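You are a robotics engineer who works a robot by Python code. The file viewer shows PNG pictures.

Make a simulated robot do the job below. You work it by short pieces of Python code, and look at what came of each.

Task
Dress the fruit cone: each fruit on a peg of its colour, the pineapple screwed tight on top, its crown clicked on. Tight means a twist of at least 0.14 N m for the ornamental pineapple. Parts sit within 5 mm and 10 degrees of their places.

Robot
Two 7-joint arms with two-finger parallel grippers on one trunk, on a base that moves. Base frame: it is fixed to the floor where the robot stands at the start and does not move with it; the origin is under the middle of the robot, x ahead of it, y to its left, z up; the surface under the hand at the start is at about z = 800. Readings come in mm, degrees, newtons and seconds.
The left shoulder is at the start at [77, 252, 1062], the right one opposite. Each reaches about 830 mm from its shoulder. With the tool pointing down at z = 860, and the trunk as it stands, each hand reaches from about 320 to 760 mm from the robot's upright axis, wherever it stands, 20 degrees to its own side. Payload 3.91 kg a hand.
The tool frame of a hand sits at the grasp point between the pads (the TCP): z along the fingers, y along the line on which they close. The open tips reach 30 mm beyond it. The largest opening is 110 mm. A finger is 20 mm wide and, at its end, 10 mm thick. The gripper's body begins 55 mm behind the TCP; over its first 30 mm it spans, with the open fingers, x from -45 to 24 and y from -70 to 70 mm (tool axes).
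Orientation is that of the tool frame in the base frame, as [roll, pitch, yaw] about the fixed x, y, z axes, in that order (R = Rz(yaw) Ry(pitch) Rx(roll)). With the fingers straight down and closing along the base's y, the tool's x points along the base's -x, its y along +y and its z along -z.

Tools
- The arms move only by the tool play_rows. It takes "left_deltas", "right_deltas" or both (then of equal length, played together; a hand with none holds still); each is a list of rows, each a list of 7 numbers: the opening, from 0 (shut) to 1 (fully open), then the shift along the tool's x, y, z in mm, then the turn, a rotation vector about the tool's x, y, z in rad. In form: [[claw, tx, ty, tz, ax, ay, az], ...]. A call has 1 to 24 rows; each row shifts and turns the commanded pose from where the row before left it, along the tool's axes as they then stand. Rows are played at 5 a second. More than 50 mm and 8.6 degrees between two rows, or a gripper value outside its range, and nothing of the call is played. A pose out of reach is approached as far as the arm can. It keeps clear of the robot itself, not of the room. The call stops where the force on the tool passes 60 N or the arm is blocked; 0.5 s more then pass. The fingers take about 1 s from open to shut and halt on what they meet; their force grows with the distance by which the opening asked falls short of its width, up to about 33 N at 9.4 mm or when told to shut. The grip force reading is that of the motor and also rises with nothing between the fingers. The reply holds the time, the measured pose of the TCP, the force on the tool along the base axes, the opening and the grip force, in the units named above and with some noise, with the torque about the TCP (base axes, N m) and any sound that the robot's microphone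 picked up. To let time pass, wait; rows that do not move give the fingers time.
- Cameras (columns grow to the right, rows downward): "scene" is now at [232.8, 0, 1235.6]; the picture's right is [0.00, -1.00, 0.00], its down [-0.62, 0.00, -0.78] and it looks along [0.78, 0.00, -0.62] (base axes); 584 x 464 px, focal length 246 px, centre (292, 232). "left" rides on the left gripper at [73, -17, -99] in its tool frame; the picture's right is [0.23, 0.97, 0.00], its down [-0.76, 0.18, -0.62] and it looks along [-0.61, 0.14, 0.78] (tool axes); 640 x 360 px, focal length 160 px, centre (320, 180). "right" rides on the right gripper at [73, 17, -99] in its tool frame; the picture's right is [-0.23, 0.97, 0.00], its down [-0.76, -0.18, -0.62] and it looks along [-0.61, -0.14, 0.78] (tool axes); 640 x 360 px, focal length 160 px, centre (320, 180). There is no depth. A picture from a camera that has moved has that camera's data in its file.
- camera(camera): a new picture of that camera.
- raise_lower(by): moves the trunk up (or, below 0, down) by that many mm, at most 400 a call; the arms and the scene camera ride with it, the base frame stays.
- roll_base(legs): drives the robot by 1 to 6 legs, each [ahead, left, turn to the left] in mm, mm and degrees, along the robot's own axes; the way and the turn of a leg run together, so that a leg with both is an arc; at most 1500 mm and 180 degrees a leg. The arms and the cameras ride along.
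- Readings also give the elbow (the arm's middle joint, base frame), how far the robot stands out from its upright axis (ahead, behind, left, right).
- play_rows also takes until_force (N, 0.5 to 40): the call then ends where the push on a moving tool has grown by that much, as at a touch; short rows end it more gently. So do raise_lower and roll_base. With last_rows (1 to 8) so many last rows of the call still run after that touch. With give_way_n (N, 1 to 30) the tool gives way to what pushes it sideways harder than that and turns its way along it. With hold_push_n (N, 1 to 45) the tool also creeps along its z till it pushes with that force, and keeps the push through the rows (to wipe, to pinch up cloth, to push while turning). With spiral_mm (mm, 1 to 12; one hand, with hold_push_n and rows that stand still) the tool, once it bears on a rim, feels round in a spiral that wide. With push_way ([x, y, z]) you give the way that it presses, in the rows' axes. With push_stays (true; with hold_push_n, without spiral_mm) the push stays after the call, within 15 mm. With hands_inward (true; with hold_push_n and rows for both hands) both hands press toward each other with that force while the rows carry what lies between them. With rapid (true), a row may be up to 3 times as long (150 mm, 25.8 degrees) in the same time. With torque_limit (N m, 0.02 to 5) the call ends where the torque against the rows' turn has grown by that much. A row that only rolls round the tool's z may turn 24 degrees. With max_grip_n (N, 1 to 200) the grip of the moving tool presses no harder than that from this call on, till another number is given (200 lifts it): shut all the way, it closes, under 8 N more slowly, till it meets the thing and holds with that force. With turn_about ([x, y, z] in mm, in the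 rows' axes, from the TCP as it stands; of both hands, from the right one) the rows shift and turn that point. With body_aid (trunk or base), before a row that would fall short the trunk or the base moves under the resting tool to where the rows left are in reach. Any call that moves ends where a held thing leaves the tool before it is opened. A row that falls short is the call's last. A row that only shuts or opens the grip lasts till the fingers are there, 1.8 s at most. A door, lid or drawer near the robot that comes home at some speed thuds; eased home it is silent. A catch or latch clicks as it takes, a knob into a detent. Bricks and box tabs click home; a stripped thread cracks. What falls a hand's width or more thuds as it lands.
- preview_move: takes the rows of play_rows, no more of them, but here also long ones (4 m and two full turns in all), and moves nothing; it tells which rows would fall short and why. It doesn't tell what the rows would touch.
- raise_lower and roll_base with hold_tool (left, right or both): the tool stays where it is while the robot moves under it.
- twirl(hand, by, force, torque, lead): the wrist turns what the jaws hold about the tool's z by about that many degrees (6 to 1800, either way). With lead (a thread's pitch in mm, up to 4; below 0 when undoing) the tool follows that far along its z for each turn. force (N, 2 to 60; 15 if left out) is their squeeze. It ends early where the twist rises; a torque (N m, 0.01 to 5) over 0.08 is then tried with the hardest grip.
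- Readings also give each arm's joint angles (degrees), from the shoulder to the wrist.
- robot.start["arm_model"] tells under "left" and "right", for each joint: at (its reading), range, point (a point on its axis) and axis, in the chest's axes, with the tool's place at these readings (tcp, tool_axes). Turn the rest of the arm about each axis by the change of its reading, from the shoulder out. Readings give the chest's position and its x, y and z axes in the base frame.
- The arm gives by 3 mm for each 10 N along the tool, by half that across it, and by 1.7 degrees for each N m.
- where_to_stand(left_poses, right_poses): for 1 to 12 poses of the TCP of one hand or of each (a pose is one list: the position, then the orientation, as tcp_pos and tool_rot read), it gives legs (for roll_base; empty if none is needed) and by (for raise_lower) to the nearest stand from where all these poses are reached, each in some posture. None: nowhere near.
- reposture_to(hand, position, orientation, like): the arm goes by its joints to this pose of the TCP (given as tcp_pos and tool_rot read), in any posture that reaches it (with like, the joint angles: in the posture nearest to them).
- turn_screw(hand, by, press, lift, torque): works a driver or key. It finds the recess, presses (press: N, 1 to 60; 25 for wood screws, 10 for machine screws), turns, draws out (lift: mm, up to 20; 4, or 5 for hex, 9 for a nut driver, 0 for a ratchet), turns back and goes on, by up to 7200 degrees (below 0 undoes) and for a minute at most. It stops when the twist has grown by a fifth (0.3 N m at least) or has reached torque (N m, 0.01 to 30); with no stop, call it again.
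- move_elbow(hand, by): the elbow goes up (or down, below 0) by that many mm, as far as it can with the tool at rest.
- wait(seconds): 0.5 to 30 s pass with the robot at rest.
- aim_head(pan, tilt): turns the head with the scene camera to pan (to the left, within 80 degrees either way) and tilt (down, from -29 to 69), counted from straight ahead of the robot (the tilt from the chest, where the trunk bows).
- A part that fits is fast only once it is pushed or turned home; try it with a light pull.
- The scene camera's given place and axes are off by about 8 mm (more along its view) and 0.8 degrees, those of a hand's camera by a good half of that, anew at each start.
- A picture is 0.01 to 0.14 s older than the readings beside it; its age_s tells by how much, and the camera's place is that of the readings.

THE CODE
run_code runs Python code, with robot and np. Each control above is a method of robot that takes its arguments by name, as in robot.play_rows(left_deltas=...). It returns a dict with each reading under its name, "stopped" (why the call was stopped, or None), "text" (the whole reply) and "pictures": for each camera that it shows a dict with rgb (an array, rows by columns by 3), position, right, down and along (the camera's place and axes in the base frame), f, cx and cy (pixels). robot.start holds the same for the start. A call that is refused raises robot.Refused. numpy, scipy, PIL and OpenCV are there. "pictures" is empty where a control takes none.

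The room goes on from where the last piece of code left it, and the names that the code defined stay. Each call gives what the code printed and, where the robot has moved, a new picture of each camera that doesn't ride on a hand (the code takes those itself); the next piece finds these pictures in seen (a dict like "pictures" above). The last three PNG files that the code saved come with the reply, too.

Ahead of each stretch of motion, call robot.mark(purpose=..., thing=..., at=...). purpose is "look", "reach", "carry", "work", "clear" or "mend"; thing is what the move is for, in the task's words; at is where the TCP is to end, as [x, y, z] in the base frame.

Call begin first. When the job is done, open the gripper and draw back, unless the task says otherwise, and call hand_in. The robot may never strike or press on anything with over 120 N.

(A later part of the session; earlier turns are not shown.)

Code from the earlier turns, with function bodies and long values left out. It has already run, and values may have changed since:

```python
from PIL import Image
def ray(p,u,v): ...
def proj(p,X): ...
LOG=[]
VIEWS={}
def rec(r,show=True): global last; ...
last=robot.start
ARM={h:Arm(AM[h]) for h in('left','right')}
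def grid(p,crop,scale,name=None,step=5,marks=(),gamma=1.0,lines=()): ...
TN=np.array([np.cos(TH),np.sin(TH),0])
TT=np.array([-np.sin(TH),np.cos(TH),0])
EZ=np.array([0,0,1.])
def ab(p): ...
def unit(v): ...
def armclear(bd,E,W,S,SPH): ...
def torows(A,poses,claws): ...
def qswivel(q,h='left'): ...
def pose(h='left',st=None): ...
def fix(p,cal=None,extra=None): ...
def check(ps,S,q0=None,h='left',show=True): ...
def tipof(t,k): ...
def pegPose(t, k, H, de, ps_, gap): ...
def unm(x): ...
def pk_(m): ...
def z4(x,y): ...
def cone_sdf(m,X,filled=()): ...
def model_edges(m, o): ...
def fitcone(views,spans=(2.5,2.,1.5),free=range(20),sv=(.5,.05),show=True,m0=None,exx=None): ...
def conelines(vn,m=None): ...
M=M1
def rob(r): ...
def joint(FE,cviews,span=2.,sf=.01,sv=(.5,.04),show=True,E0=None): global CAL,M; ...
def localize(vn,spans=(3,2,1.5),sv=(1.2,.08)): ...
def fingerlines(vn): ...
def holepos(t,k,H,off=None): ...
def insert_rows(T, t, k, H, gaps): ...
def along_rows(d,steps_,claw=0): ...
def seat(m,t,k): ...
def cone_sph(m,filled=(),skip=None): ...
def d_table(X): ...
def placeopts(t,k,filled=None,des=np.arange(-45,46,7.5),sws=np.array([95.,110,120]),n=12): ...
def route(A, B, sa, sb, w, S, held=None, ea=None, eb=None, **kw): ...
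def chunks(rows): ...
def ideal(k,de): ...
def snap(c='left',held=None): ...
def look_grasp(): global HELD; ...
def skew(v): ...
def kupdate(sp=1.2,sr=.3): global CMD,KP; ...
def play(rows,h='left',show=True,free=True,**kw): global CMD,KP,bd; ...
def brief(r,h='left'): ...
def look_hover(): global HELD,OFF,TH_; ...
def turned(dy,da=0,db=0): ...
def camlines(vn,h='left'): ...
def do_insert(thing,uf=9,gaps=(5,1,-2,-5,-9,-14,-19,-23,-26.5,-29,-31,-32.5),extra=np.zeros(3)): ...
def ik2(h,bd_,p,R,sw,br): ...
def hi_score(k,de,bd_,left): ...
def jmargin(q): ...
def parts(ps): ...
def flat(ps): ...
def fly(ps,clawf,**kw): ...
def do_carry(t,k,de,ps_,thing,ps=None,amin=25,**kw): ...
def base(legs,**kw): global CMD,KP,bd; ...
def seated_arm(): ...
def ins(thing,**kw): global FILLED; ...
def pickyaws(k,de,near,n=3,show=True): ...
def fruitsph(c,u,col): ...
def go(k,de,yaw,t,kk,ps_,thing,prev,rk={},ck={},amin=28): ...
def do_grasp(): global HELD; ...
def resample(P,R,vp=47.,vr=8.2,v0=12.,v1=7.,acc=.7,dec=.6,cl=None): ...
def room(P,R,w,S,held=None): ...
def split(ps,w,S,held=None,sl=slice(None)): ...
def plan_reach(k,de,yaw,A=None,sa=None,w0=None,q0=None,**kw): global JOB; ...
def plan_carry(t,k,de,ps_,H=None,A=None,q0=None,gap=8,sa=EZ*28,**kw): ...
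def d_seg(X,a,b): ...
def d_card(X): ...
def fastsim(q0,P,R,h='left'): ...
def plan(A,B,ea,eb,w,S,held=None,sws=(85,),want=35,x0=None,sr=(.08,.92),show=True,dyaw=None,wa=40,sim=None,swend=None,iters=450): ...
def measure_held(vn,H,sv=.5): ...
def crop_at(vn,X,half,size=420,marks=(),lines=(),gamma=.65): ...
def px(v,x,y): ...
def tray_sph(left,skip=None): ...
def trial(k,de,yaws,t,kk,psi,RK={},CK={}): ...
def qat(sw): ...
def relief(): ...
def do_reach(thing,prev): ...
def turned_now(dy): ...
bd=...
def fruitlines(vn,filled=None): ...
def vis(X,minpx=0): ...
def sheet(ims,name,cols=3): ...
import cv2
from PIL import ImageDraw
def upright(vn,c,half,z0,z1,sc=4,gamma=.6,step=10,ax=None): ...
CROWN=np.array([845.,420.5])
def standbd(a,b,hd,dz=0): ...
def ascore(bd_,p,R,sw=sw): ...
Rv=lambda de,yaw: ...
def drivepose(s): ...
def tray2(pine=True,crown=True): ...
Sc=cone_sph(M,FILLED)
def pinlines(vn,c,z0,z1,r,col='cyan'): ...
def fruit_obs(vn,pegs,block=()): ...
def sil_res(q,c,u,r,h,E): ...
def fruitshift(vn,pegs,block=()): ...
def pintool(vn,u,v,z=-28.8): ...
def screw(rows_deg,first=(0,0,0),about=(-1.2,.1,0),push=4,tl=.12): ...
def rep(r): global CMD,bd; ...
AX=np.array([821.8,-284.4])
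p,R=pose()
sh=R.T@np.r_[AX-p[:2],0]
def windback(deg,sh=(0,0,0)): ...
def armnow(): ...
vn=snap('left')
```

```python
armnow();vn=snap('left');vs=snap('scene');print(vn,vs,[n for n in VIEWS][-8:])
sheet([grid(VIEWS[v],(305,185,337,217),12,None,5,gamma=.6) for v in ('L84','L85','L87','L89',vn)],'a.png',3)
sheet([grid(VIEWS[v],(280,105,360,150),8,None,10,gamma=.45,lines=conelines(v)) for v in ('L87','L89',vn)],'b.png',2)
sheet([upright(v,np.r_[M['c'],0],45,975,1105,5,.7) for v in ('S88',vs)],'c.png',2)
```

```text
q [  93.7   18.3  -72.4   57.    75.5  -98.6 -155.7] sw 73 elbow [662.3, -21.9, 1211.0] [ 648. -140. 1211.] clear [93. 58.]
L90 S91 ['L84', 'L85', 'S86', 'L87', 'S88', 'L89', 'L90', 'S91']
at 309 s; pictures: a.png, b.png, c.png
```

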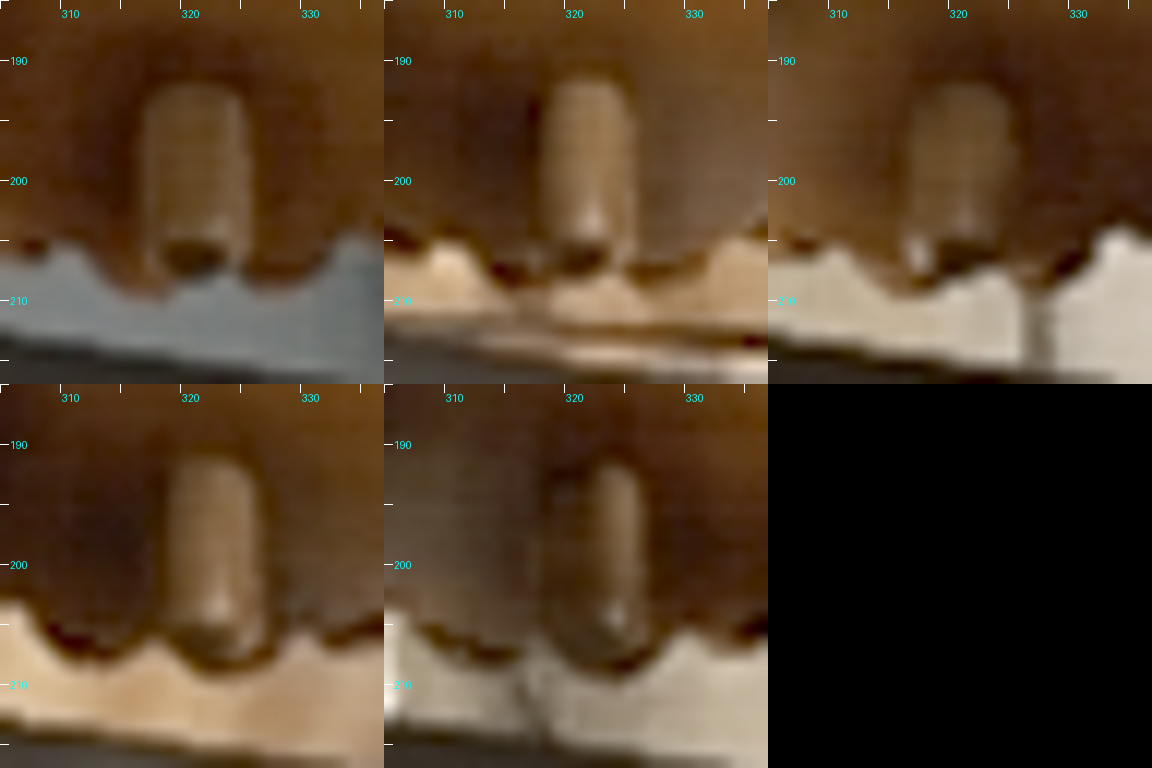

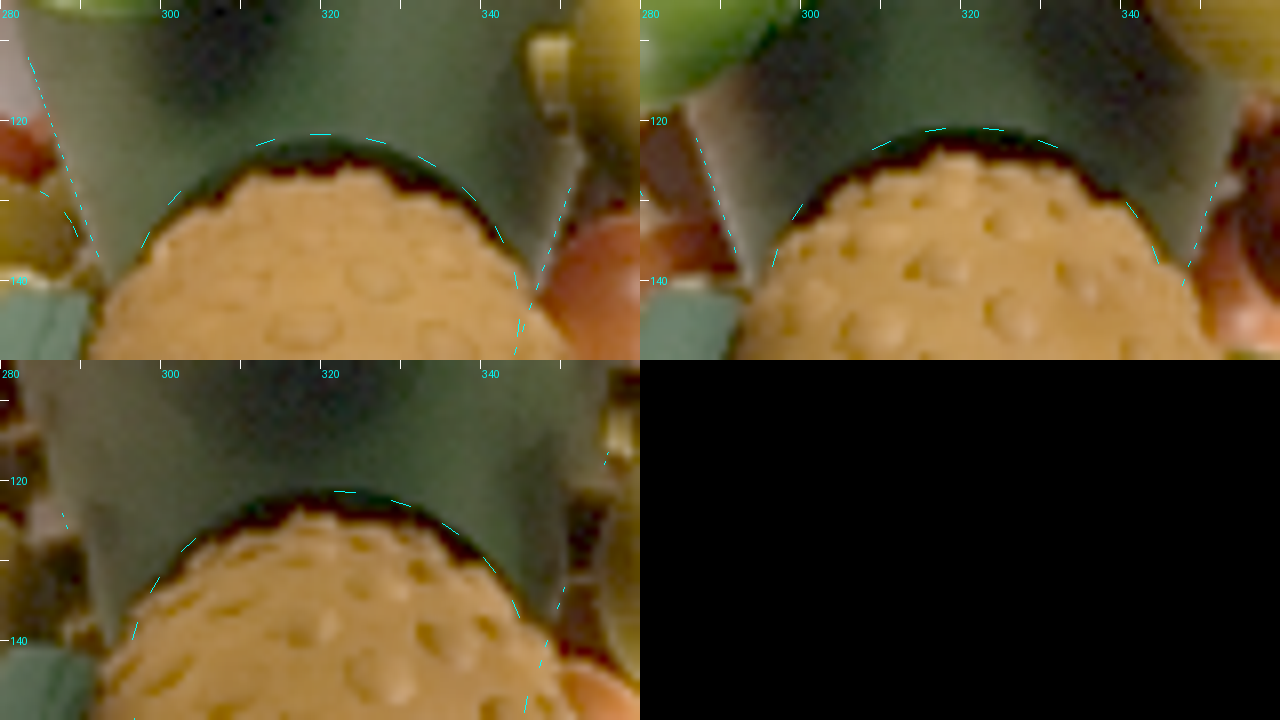

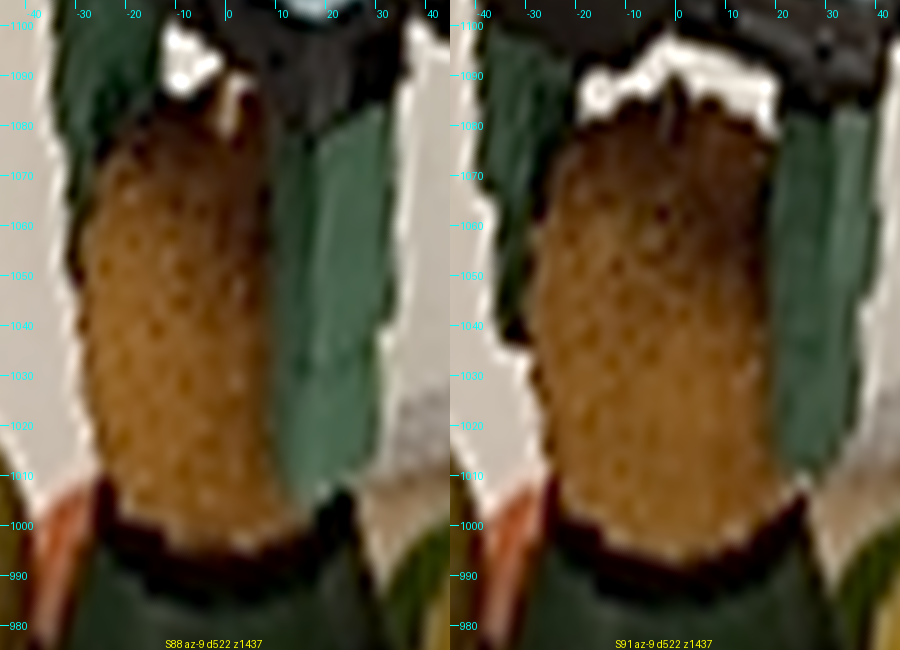

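```python
rec(robot.play_rows(left_deltas=[[68/110,0,0,0,0,0,0]]),False)
r=rec(robot.move_elbow(hand='left',by=65),False);rep(r);armnow()
Qs,_=check([(pose()[0],Rv(0,-40+a)) for a in range(0,321,20)],Sc)
```

```text
t 311.0 p [ 821.09 -284.45 1055.74] [821.5, -284.3, 1055.3] [180.0, 0.2, -40.0] F [0.0, -0.6, -0.3] T [-0.01, 0.03, 0.0] open 67.7 q7 -155.2 | None {'stops so far': 1}
q [ 107.9   18.8 -103.8   57.2  101.6  -83.7 -155.2] sw 103 elbow [660.8, -22.5, 1274.0] [ 646. -140. 1274.] clear [128.  59.]
 sim arm 127 130 132 134 137 140 144 148 152 end 152 self 51 jm [51 37 18 55 40 31 11] err 0.0 sw 104 107 110 115 120 127 q 118 14 -128 57 123 -73 160
at 311 s; pictures: scene
```

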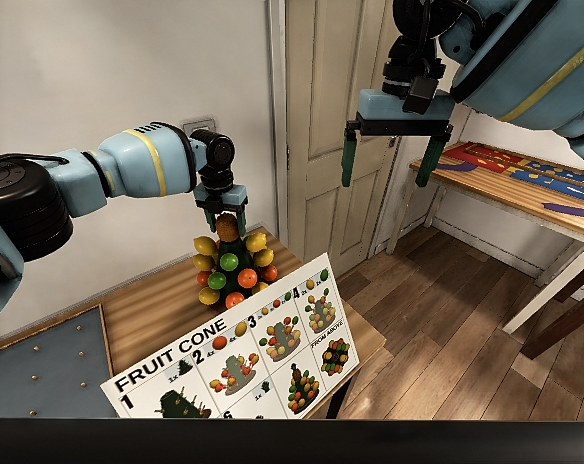

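```python
def windback(deg,sh=(0,0,0),opened=False,grip=9):
    n=int(np.ceil((deg-10)/23.8));st=[10]+[(deg-10)/n]*n
    rows=[] if opened else [[68/110,0,0,0,0,0,0]]
    rows+=[[68/110,*(map(float,sh) if i==0 else (0,0,0)),0,0,-float(np.radians(a))] for i,a in enumerate(st)]+[[0,0,0,0,0,0,0]]
    r=rec(robot.play_rows(left_deltas=rows,max_grip_n=grip),False);rep(r);return r
r=windback(318,opened=True);armnow();print(r['left_grip_force'])
vn=snap('left');print(vn)
if not r['stopped'] and 52<r['left_opening']<59:
    r=screw([8]+[14]*22,about=(0,0,0),push=3,tl=.1);armnow();vn=snap('left');vs=snap('scene');print(vn,vs)
```

```text
t 315.4 p [ 821.52 -284.09 1055.86] [821.8, -284.1, 1055.8] [-179.9, 0.2, -81.9] F [0.4, 0.9, 0.3] T [0.0, -0.04, 0.02] open 55.7 q7 158.0 | None {"left joints allow a turn about the tool's z of": [330.0, -20.0], 'stops so far': 1}
q [ 118.3   13.5 -129.2   56.9  124.3  -72.4  158. ] sw 128 elbow [648.7, -39.3, 1324.9] [ 631. -155. 1325.] clear [154.  51.]
8.0
L92
t 320.5 p [ 821.71 -284.12 1055.21] [821.7, -284.1, 1054.8] [179.9, -0.2, -38.1] F [0.0, -0.2, 3.0] T [-0.02, 0.02, 0.04] open 55.7 q7 -152.7 | None {"left joints allow a turn about the tool's z of": [20.0, -320.0], 'stops so far': 1}
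q [ 102.3   19.7  -92.3   57.3   91.9  -88.6 -152.7] sw 92 elbow [665.0, -14.5, 1251.6] [ 652. -133. 1252.] clear [116.  60.]
L93 S94
at 320 s; pictures: scene
```

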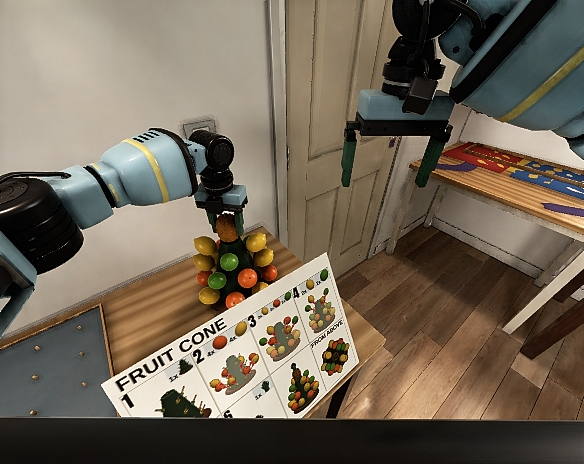

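```python
sheet([grid(VIEWS[v],(270,110,370,220),5,None,10,gamma=.55) for v in ('L92','L93')],'a.png',2)
sheet([upright(v,np.r_[M['c'],0],45,975,1105,5,.7) for v in ('S88','S91','S94')],'c.png',3)
```

```text
at 320 s; pictures: a.png, c.png
```

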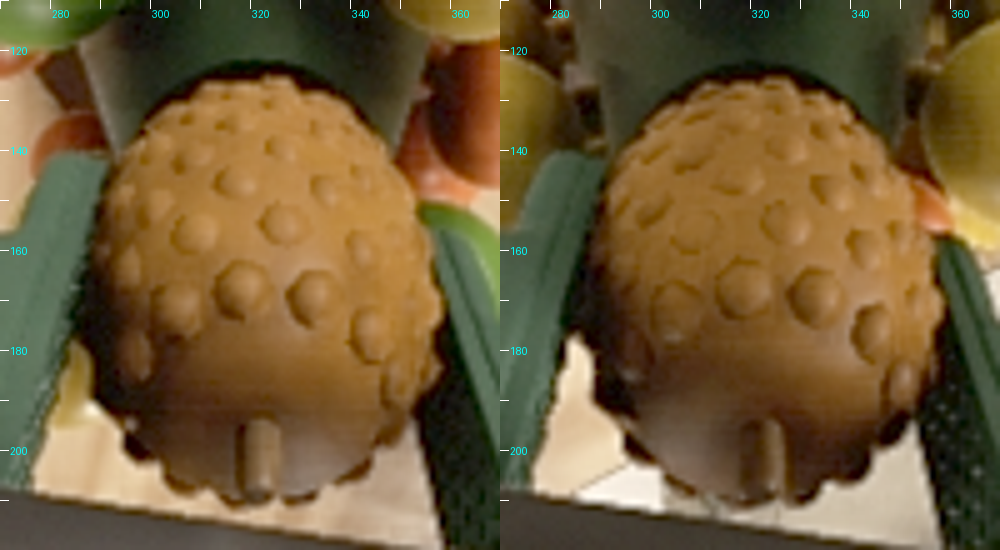

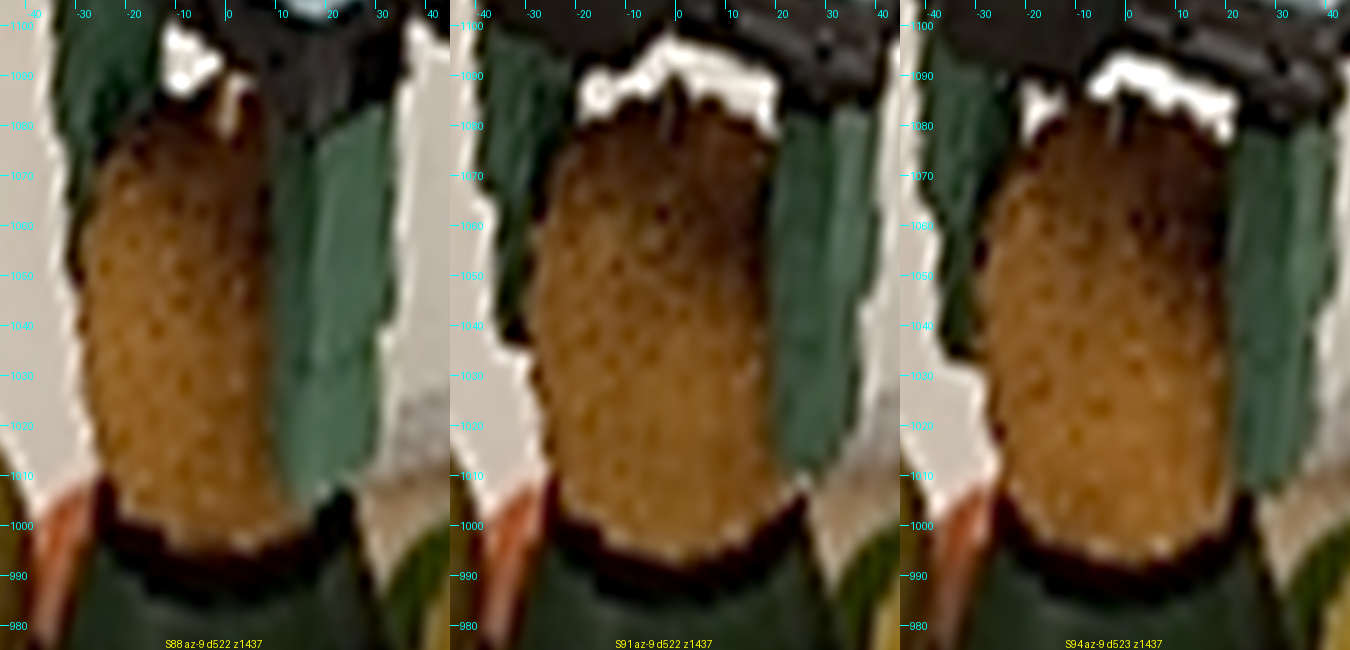

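```python
r=windback(315,sh=(0,0,-2));armnow()
vn=snap('left');print(vn)
if not r['stopped'] and 52<r['left_opening']<59:
    r=screw([8]+[14]*22,about=(0,0,0),push=3,tl=.1);armnow();vn=snap('left');vs=snap('scene');print(vn,vs)
```

```text
Traceback (most recent call last):
  File "code160", line 1, in <module>
    r=windback(315,sh=(0,0,-2));armnow()
  File "code158", line 5, in windback
    r=rec(robot.play_rows(left_deltas=rows,max_grip_n=grip),False);rep(r);return r
          ~~~~~~~~~~~~~~~^^^^^^^^^^^^^^^^^^^^^^^^^^^^^^^^^^
Refused: row 2 steps farther than a row can; nothing moved
at 320 s; pictures: scene
```

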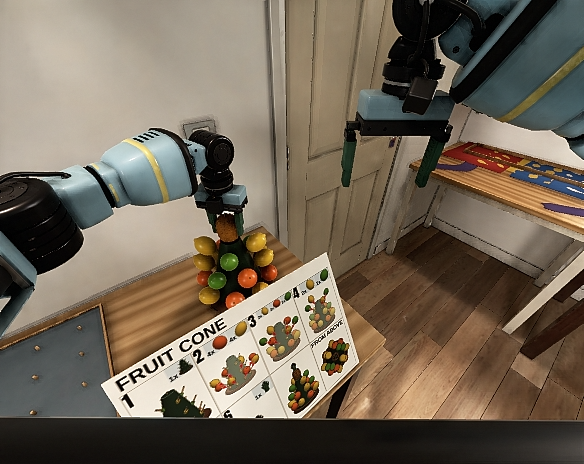

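```python
def windback(deg,sh=(0,0,0),opened=False,grip=9):
    n=int(np.ceil((deg-8)/23.8));st=[8]+[(deg-8)/n]*n
    rows=[] if opened else [[68/110,0,0,0,0,0,0]]
    rows+=[[68/110,*(map(float,sh) if i==0 else (0,0,0)),0,0,-float(np.radians(a))] for i,a in enumerate(st)]+[[0,0,0,0,0,0,0]]
    r=rec(robot.play_rows(left_deltas=rows,max_grip_n=grip),False);rep(r);return r
r=windback(315,sh=(0,0,-2));armnow()
vn=snap('left');print(vn)
if not r['stopped'] and 52<r['left_opening']<59:
    r=screw([8]+[14]*22,about=(0,0,0),push=3,tl=.1);armnow();vn=snap('left');vs=snap('scene');print(vn,vs)
```

```text
t 325.8 p [ 821.1  -284.31 1055.93] [821.8, -283.8, 1055.7] [180.0, 0.1, -82.9] F [0.4, 1.9, 0.9] T [0.04, 0.01, -0.02] open 55.0 q7 162.4 | None {"left joints allow a turn about the tool's z of": [330.0, -10.0], 'stops so far': 1}
q [104.3  19.3 -96.4  57.   95.4 -87.1 162.4] sw 96 elbow [666.5, -20.8, 1257.7] [ 652. -140. 1258.] clear [120.  59.]
L95
t 330.8 p [ 820.84 -284.35 1054.8 ] [820.5, -283.5, 1055.1] [-179.9, -0.2, -38.9] F [1.5, 1.3, 3.4] T [0.0, -0.01, 0.02] open 54.2 q7 -153.6 | None {"left joints allow a turn about the tool's z of": [10.0, -330.0], 'stops so far': 1}
q [  98.    19.5  -83.1   57.5   84.1  -93.  -153.6] sw 83 elbow [663.7, -15.1, 1228.9] [ 650. -134. 1229.] clear [105.  60.]
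L96 S97
at 331 s; pictures: scene
```

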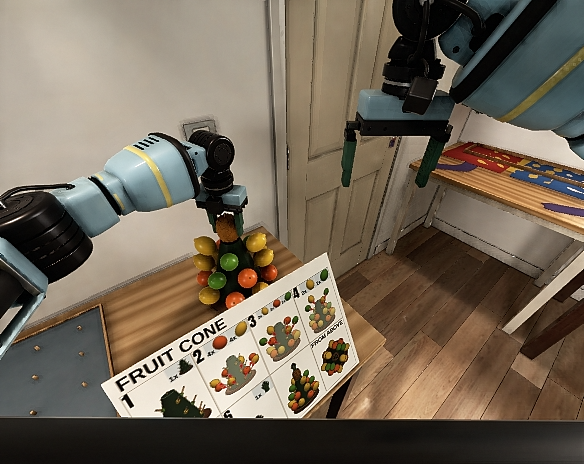

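```python
sheet([grid(VIEWS[v],(270,110,370,220),5,None,10,gamma=.55) for v in ('L95','L96')],'a.png',2)
sheet([upright(v,np.r_[M['c'],0],45,975,1105,5,.7) for v in ('S88','S94','S97')],'c.png',3)
def pinz(vn,u,v):
    o,d=ray(fix(VIEWS[vn]),u,v);s=((np.r_[AX,0]-o)[:2]@d[:2])/(d[:2]@d[:2]);return o+d*s
sheet([upright(v,np.r_[821.4,-284.4],12,1068,1096,14,.5,5) for v in ('L87','L89','L90','L92','L93','L95','L96')],'b.png',4)
```

```text
at 331 s; pictures: a.png, c.png, b.png
```

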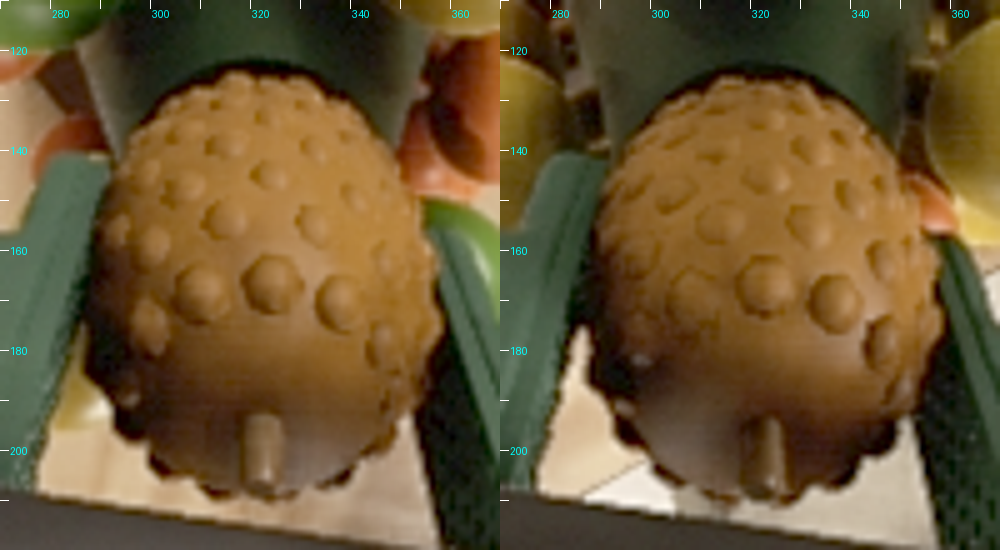

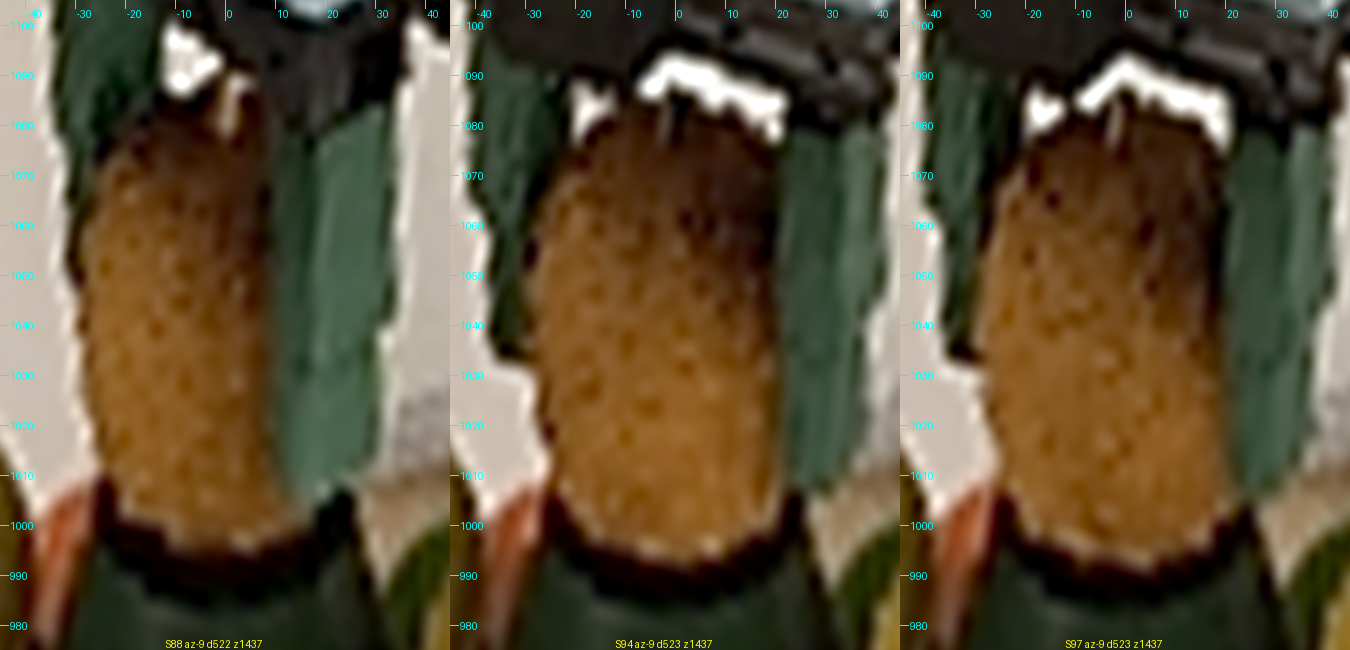

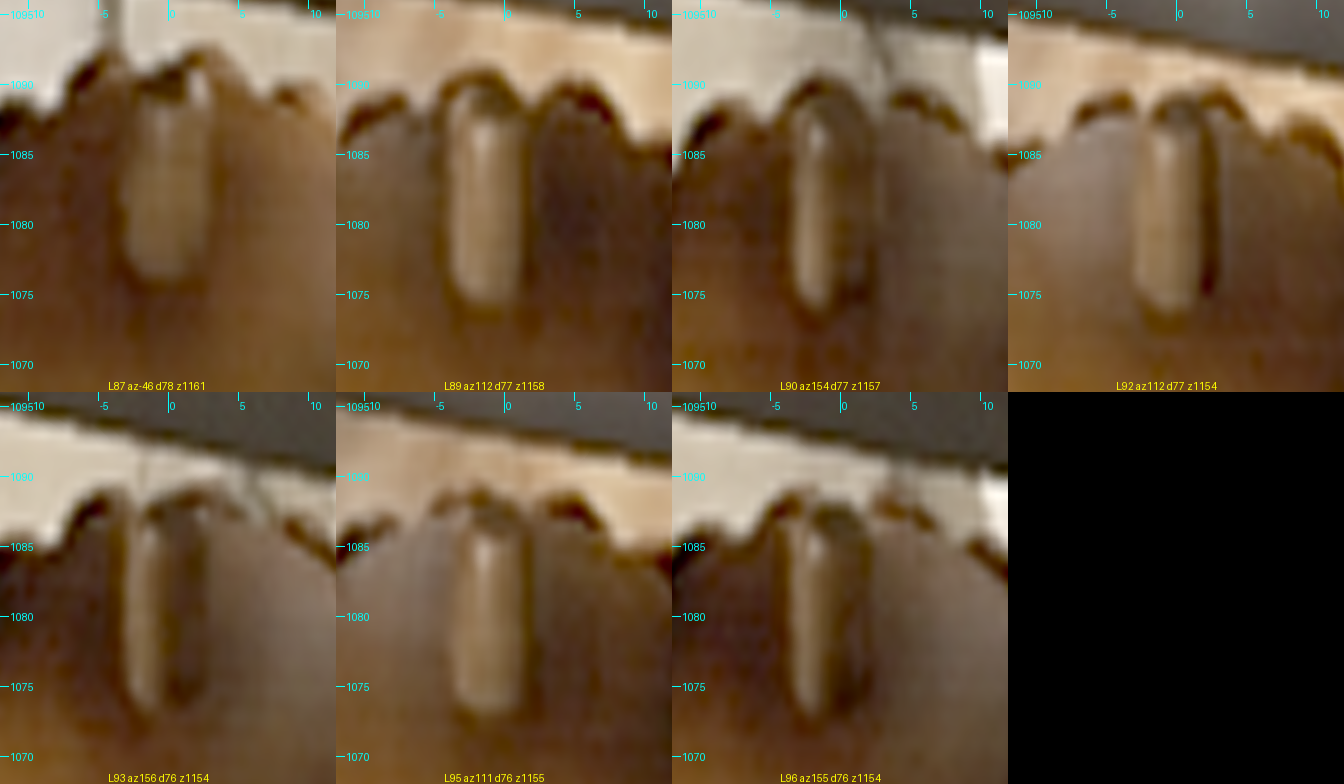

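```python
r=windback(315,sh=(.3,-.3,-2));armnow()
vn=snap('left');print(vn)
if not r['stopped'] and 52<r['left_opening']<59:
    r=screw([6]+[10]*23,about=(0,0,0),push=3,tl=.1);armnow();vn=snap('left');vs=snap('scene');print(vn,vs);print(r['text'][-500:])
```

```text
t 335.8 p [ 820.98 -284.14 1054.49] [820.7, -283.4, 1055.6] [-180.0, 0.3, -83.9] F [1.3, 2.3, 0.1] T [-0.01, 0.01, 0.01] open 55.8 q7 160.1 | None {"left joints allow a turn about the tool's z of": [330.0, -10.0], 'stops so far': 1}
q [ 92.9  18.  -71.3  56.9  74.2 -99.1 160.1] sw 72 elbow [663.2, -21.3, 1207.1] [ 649. -140. 1207.] clear [89. 58.]
L98
t 340.0 p [ 821.51 -284.   1054.  ] [820.7, -283.8, 1054.8] [179.8, 0.2, 108.8] F [0.3, 0.1, -0.8] T [0.05, -0.03, -0.1] open 55.8 q7 -6.5 | stopped in row 19 (left hand): the torque grew by the amount asked; the commanded pose is now the measured one {"left joints allow a turn about the tool's z of": [160.0, -180.0], 'stops so far': 1, 'stopped in row 19 (left hand)': 'the torque grew by the amount asked; the commanded pose is now the measured one'}
q [ 93.7  18.8 -73.3  57.7  76.  -97.6  -6.5] sw 74 elbow [665.8, -19.3, 1208.3] [ 652. -138. 1208.] clear [92. 59.]
L99 S100
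 -634.3, 1328.3]
left joints allow a turn about the tool's z of: [160.0, -180.0]
trunk travel left (down, up): [-497.0, 17.0]
robot x, y, heading: [209.3, -155.7, -27.7]
stands out: [659.0, 280.0, 409.0, 452.0]
chest position: [207.1, -153.6, 1246.9]
chest axes: [[0.8668, -0.4574, -0.1986], [0.4667, 0.8844, -0.0001], [0.1757, -0.0926, 0.9801]]
head pan, tilt: [0.1, 38.7]
stops so far: 1
stopped in row 19 (left hand): the torque grew by the amount asked; the commanded pose is now the measured one
at 340 s; pictures: scene
```

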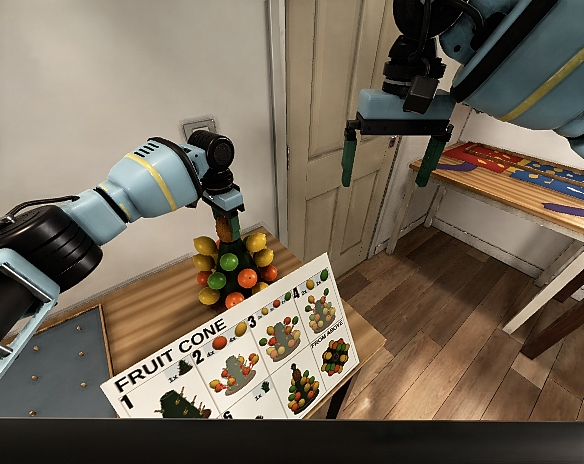

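```python
sheet([grid(VIEWS[v],(270,110,370,220),5,None,10,gamma=.55) for v in ('L98','L99')],'a.png',2)
grid(VIEWS['L99'],(200,30,440,230),4.5,'l.png',20,gamma=.6,lines=conelines('L99')+fruitlines('L99',[(2,0),(2,1),(2,2),(1,1)]));
print([s['left_wrist_torque'][2] for s in LOG[-40:]]);print(np.std([s['right_wrist_torque'][2] for s in LOG]),np.mean([s['right_wrist_torque'][2] for s in LOG]))
L=[s['left_wrist_torque'][2] for s in LOG if s['left_grip_force']<2];print(np.mean(L),np.std(L))
```

```text
[-0.04, -0.02, 0.04, 0.02, 0.04, -0.03, 0.04, -0.01, 0.0, -0.03, 0.0, -0.01, 0.01, 0.01, 0.02, -0.02, 0.0, 0.04, 0.0, 0.04, -0.01, 0.02, 0.0, -0.02, 0.03, 0.02, 0.01, -0.03, 0.06, 0.04, -0.02, 0.03, 0.02, 0.0, 0.02, 0.04, -0.02, 0.02, 0.01, -0.1]
0.022188674507110494 -0.001755725190839694
0.0036000000000000003 0.019673332203772702
at 340 s; pictures: a.png, l.png
```

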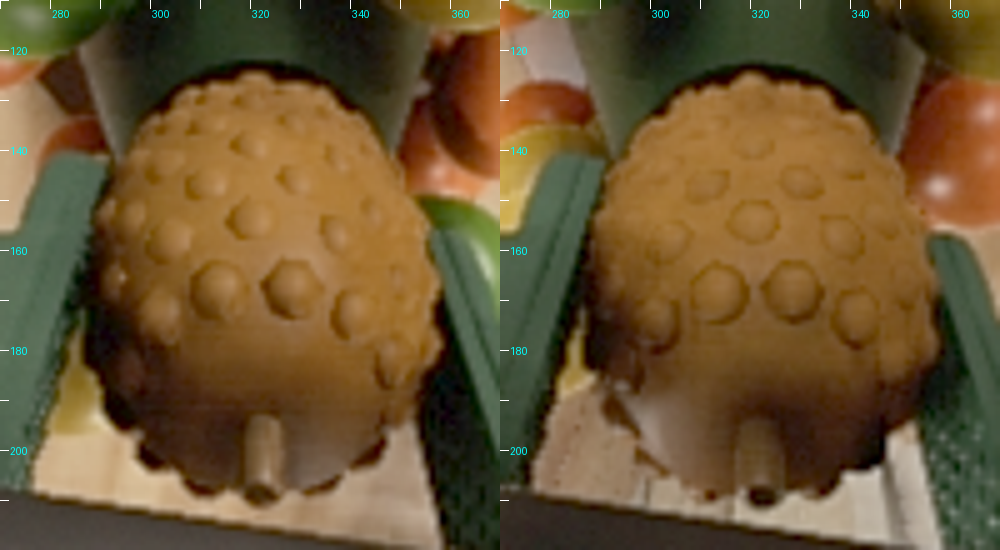

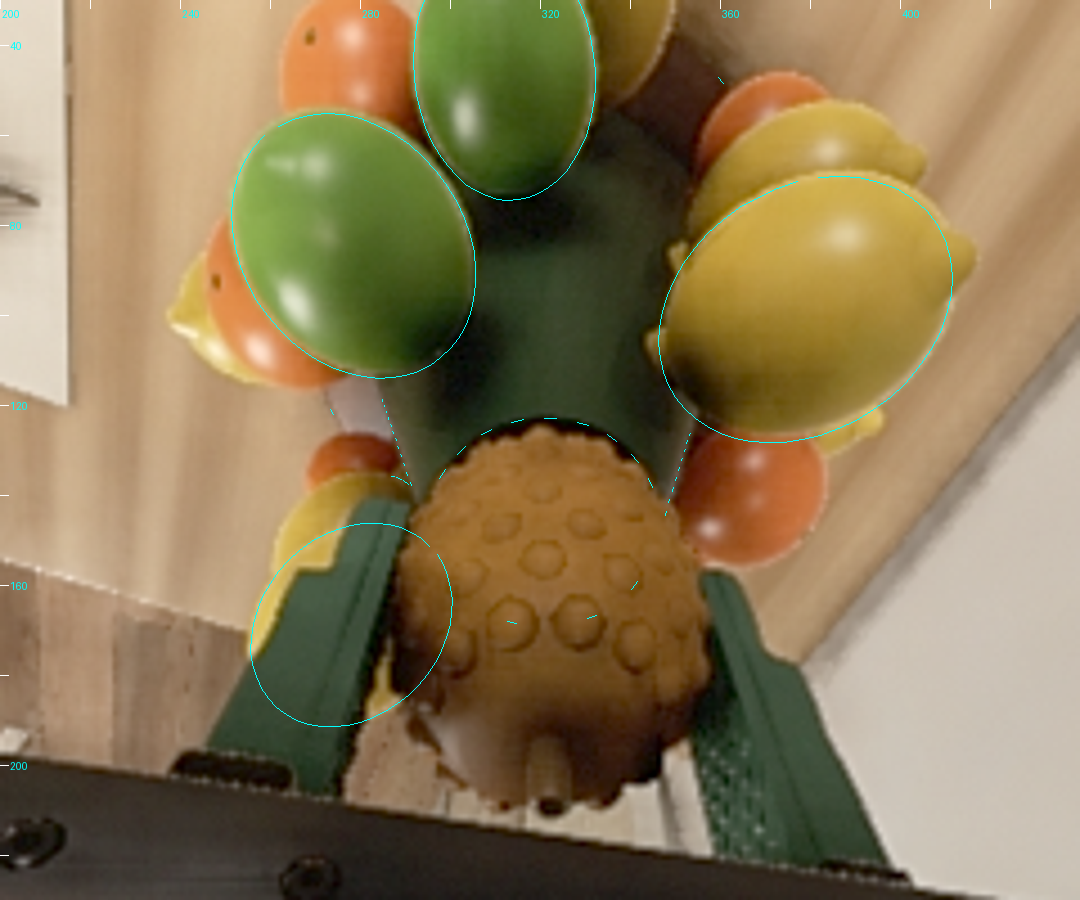

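```python
def tighten(deg,n,tl):
    r=rec(robot.play_rows(left_deltas=[[0,0,0,0,0,0,float(np.radians(deg/n))]]*n+[[0,0,0,0,0,0,0]]*2,torque_limit=tl,max_grip_n=18),False);rep(r);return r
r=tighten(6,4,.3);print(r['left_grip_force'])
```

```text
t 342.1 p [ 821.28 -283.91 1053.88] [820.7, -283.8, 1054.8] [-180.0, 0.1, 103.0] F [-1.7, 0.3, 0.3] T [-0.03, -0.02, 0.21] open 55.6 q7 -12.3 | None {'left_mean force': [-0.33, 0.33, -0.07], 'right_mean force': [0.28, 0.32, -0.08], "left joints allow a turn about the tool's z of": [160.0, -190.0], 'stops so far': 1}
15.5
at 342 s; pictures: scene
```

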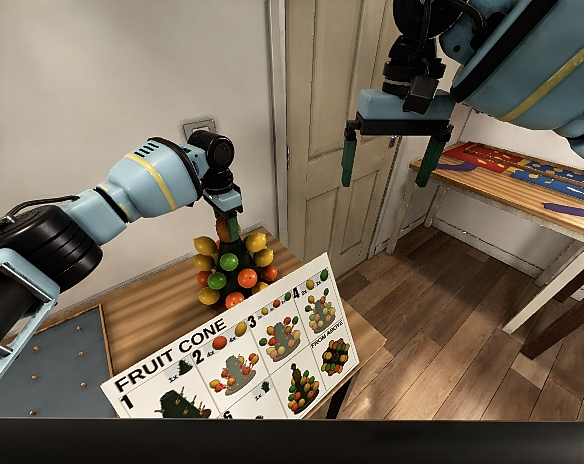

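```python
TT_=[]
for i in range(3):
    r=rec(robot.wait(seconds=.5),False);TT_.append(r['left_wrist_torque'][2])
print(TT_,[k for k in r if 'sound' in k or 'mean' in k]);vn=snap('left');print(vn)
grid(VIEWS[vn],(200,30,440,230),4.5,'l.png',20,gamma=.6,lines=conelines(vn)+fruitlines(vn,[(2,0),(2,1),(2,2),(1,1)]));
```

```text
[0.19, 0.18, 0.16] ['left_mean force', 'right_mean force']
L101
at 344 s; pictures: scene, l.png
```

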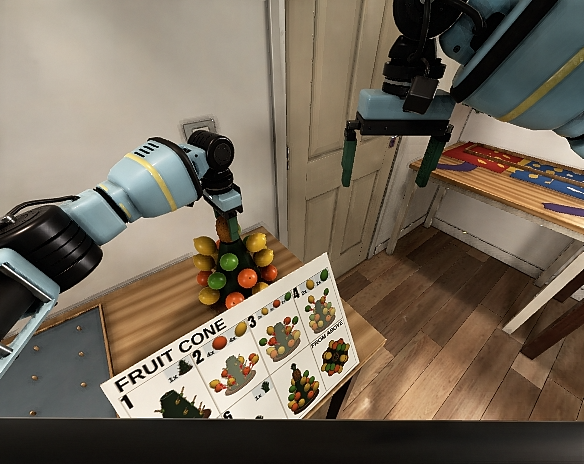

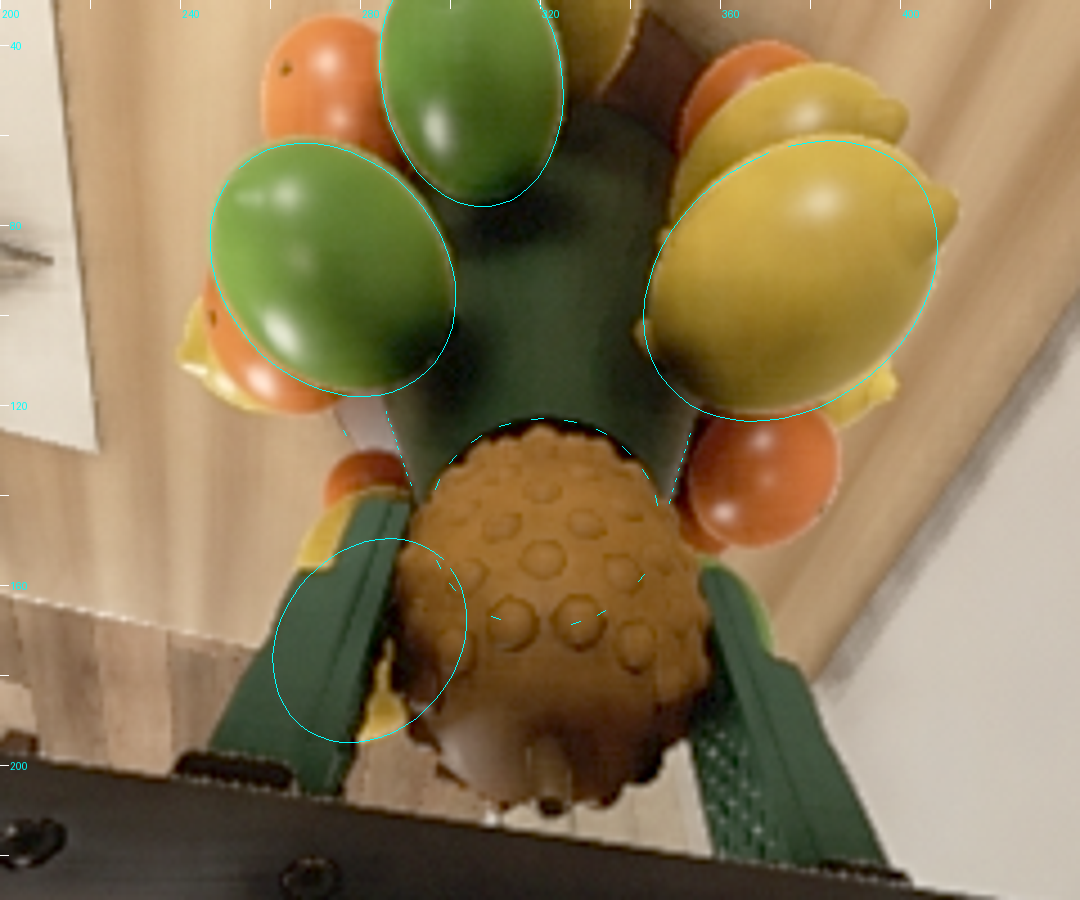

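```python
r=tighten(2.5,2,.12);TT_=[r['left_wrist_torque'][2]]
for i in range(2):
    r=rec(robot.wait(seconds=.5),False);TT_.append(r['left_wrist_torque'][2])
print(TT_,np.mean(TT_))
print([ (s['time'],[k for k in s if 'sound' in k or 'hear' in k]) for s in LOG if 'sound' in s['text'] or 'heard' in s['text']] if 'text' in LOG[-1] else [k for s in LOG for k in s if 'sound' in k])
```

```text
t 344.5 p [ 821.98 -283.84 1054.08] [820.7, -283.8, 1054.8] [179.9, 0.3, 100.7] F [0.0, 0.6, -0.3] T [0.0, 0.01, 0.21] open 55.6 q7 -14.6 | None {'left_mean force': [-0.29, -0.12, -0.33], 'right_mean force': [-0.34, -0.22, 0.26], "left joints allow a turn about the tool's z of": [150.0, -190.0], 'stops so far': 1}
[0.21, 0.21, 0.22] 0.21333333333333335
[]
at 346 s; pictures: scene
```

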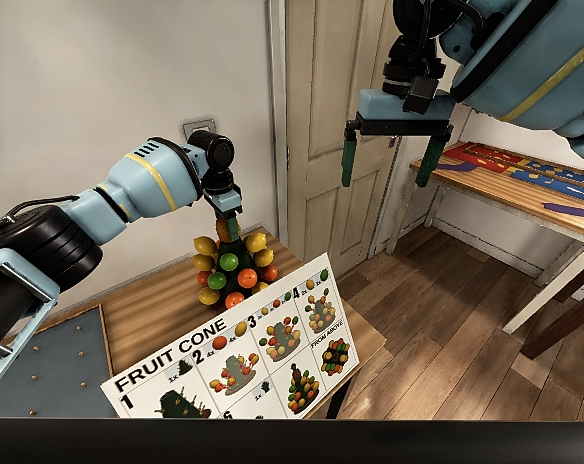

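```python
def topdown(vn,c,half,z,sc=3,gamma=.6):
    q=fix(VIEWS[vn]);s=(np.arange(int(2*half*sc))+.5)/sc-half;TN3=np.r_[TN[:2],0];TT3=np.r_[TT[:2],0]
    X=np.r_[c[:2],z]-s[None,:,None]*TT3-s[:,None,None]*TN3;U=proj(q,X.reshape(-1,3)).reshape(len(s),len(s),2).astype(np.float32)
    im=Image.fromarray(cv2.remap((255*(q['rgb']/255.)**gamma).astype(np.uint8),U[...,0]-.5,U[...,1]-.5,cv2.INTER_CUBIC));d=ImageDraw.Draw(im)
    for x in range(-int(half//20)*20,int(half)+1,20):
        d.line([(half-x)*sc,0,(half-x)*sc,8],fill='cyan');d.text(((half-x)*sc+2,8),str(x),fill='cyan');d.line([0,(half-x)*sc,8,(half-x)*sc],fill='cyan');d.text((10,(half-x)*sc-5),str(x),fill='cyan')
    d.ellipse([(half-10)*sc,(half-10)*sc,(half+10)*sc,(half+10)*sc],outline='cyan');d.text((5,im.height-12),vn,fill='yellow');return im
sheet([topdown(v,CROWN,80,806) for v in ('L83','L75','L39','L55')],'a.png',2)
sheet([upright(v,CROWN,25,798,840,9,.45,5) for v in ['L52','L55','L39','L75','L83','L36']],'b.png')
```

```text
at 346 s; pictures: a.png, b.png
```

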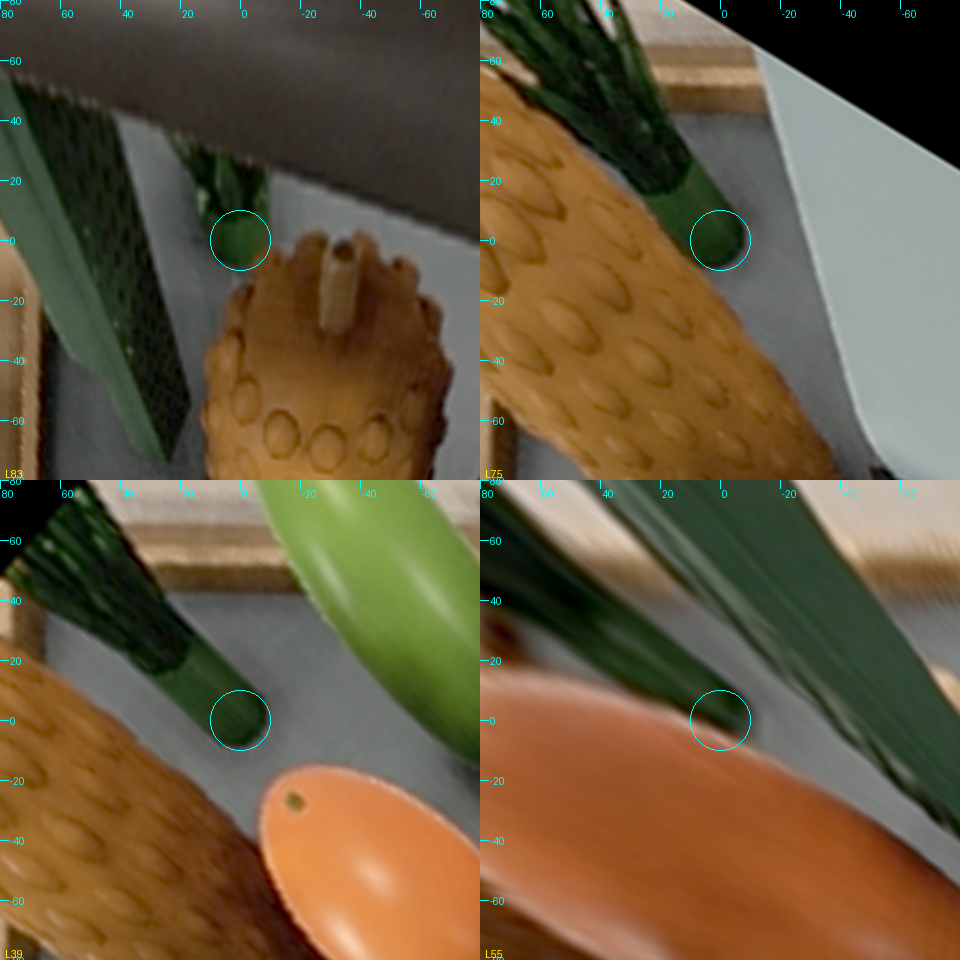

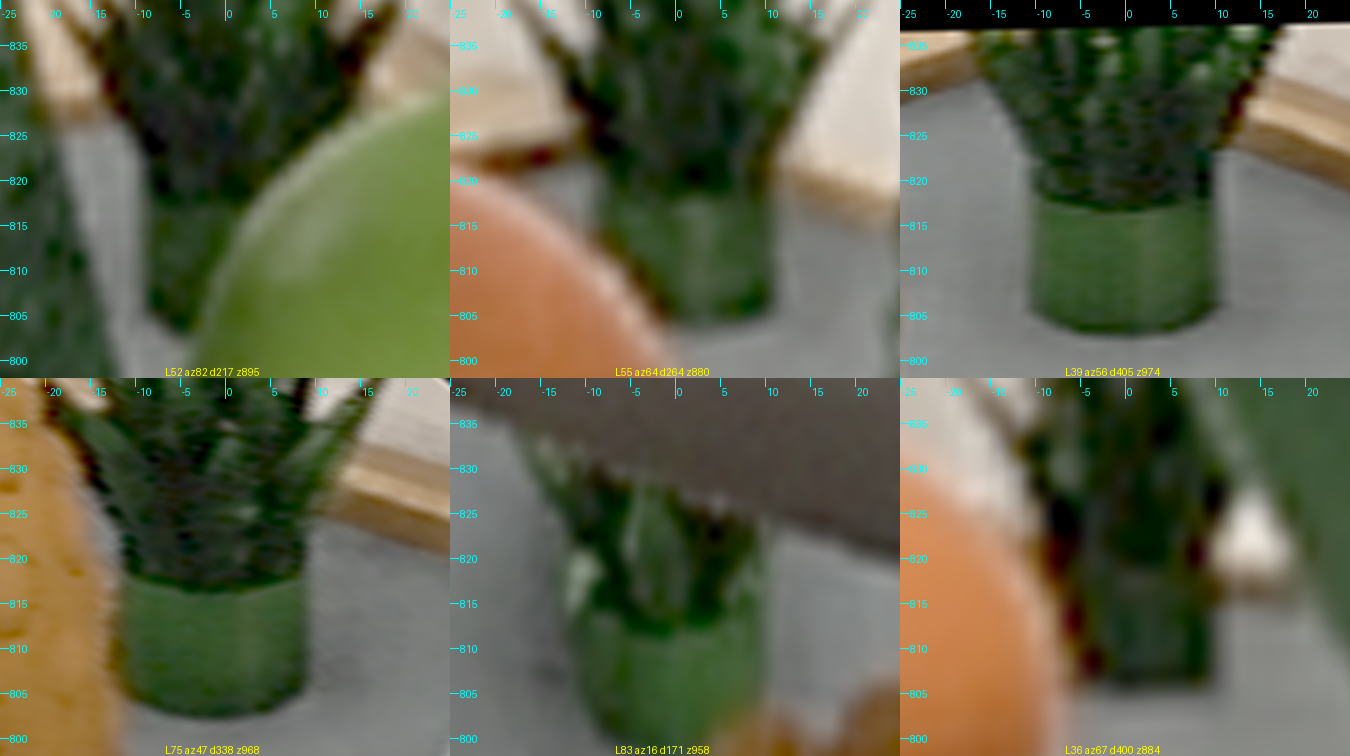

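```python
CROWN=np.array([845.9,421.3]);FZ=806.9
PS=np.array([np.r_[821.4,-284.3,z,r] for z,r in((1026,27),(1039.5,29),(1053,26),(1060,19),(1078,4),(1083,4))]);Sp=np.r_[Sc,PS]
Rg=Rv(-12,205);Gc=(np.r_[CROWN,FZ+9.3]-Rg[:,2]*25.5,Rg);print(Gc[0],'low corner',min((Gc[0]+Rg@[x,0,30])[2] for x in(-10,10)))
CMD=pose();S=np.r_[tray2(False,True),Sp]
P,R=route(CMD,Gc,unit(CMD[1][:,0]*.8+EZ)*45,unit(-Rg[:,2]+EZ)*55,68,S,sws=(76,120),want=36);ps=resample(P,R,cl=room(P,R,68,S));split(ps,70,S,None,slice(0,9));split(ps,60,S,None,slice(-9,None));Q,_=check(flat(ps),S);print(len(ps))
f_=flat(ps);print(robot.preview_move(left_deltas=torows(CMD,f_ if len(f_)<=24 else f_[1::2]+f_[-1:],.6))['text'])
CH=np.array([np.r_[Rg.T@(np.r_[CROWN,z]-Gc[0]),r] for z,r in((815,9),(841,22))])
for yaw in (205,175,150):
    Rb=Rv(-12,yaw);B=(np.r_[AX,1086+6+9.3]-Rb[:,2]*25.5,Rb);S=np.r_[tray2(False,False),Sp]
    P2,R2=route(Gc,B,EZ*25,EZ*8,20,S,CH,sws=(120,95),want=36);ps2=resample(P2,R2,cl=room(P2,R2,20,S,CH));split(ps2,20,S,CH,slice(-10,None));Q2,_=check(flat(ps2),S,Q[-1]);print(len(ps2))
```

```text
[841.09 419.06 841.14] low corner 809.7192188885202
len 714 turn 104 cost 830 | tool 12 25 52 73 98 116 105 97 91 87 82 78 45 29 19 | arm 108 114 121 132 145 162 158 153 148 143 136 129 122 116 112 | self 63 reach 49 jm 13 q6 71 ztop 1098
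  things 5 9 18 32 53 73 90 117 145 | card 99 99 99 99 99 99 99 99 99 | wall 113
  things 116 91 56 34 23 11 6 6 7 | card 99 99 99 99 99 99 99 99 99 | wall 39
 sim arm 97 107 119 142 162 155 147 138 126 114 109 105 end 105 self 62 jm [ 74  43  64  42  53  11 144] err 0.0 sw 73 73 78 87 99 110 119 123 q 55 79 -82 44 110 -47 13
23
every row is in reach
len 773 turn 0 cost 773 | tool 25 42 51 63 76 91 103 114 126 132 83 69 35 26 12 | arm 106 109 117 128 138 149 158 167 175 178 170 159 150 145 139 | self 52 reach 35 jm 33 q6 49 ztop 1144
  things 155 134 102 77 74 44 27 26 20 12 | card 99 99 99 99 99 99 99 99 99 99 | wall 128 | held 147 143 112 87 76 56 37 24 13 4
 sim arm 106 113 130 145 158 170 159 133 117 113 107 end 107 self 56 jm [69 40 65 43 56  6 76] err 0.0 sw 116 104 91 81 74 72 73 q 99 18 -71 64 67 -106 94
21
len 770 turn 30 cost 780 | tool 25 43 53 67 82 99 114 127 136 135 85 70 37 26 12 | arm 106 110 118 128 139 150 159 168 176 181 174 164 156 149 144 | self 59 reach 35 jm 34 q6 49 ztop 1144
  things 166 139 103 78 75 46 29 27 20 12 | card 99 99 99 99 99 99 99 99 99 99 | wall 137 | held 146 143 112 87 76 56 37 24 13 4
 sim arm 106 114 130 146 159 172 166 139 121 114 109 end 109 self 63 jm [ 70  44  65  42  56  11 101] err 0.0 sw 116 104 92 81 75 72 73 q 98 22 -71 71 69 -101 67
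21
len 769 turn 55 cost 800 | tool 25 44 55 70 87 100 108 115 122 131 83 68 38 26 12 | arm 106 109 118 128 139 150 158 166 174 181 176 168 159 153 147 | self 64 reach 35 jm 34 q6 49 ztop 1144
  things 167 138 102 78 75 46 30 28 20 12 | card 99 99 99 99 99 99 99 99 99 99 | wall 123 | held 146 143 112 87 76 56 37 24 13 4
 sim arm 106 114 130 145 158 170 171 144 125 116 110 end 110 self 68 jm [ 71  47  65  42  56  15 121] err 0.0 sw 116 104 93 82 75 72 72 q 97 25 -70 73 73 -97 42
21
at 346 s; pictures: scene
```

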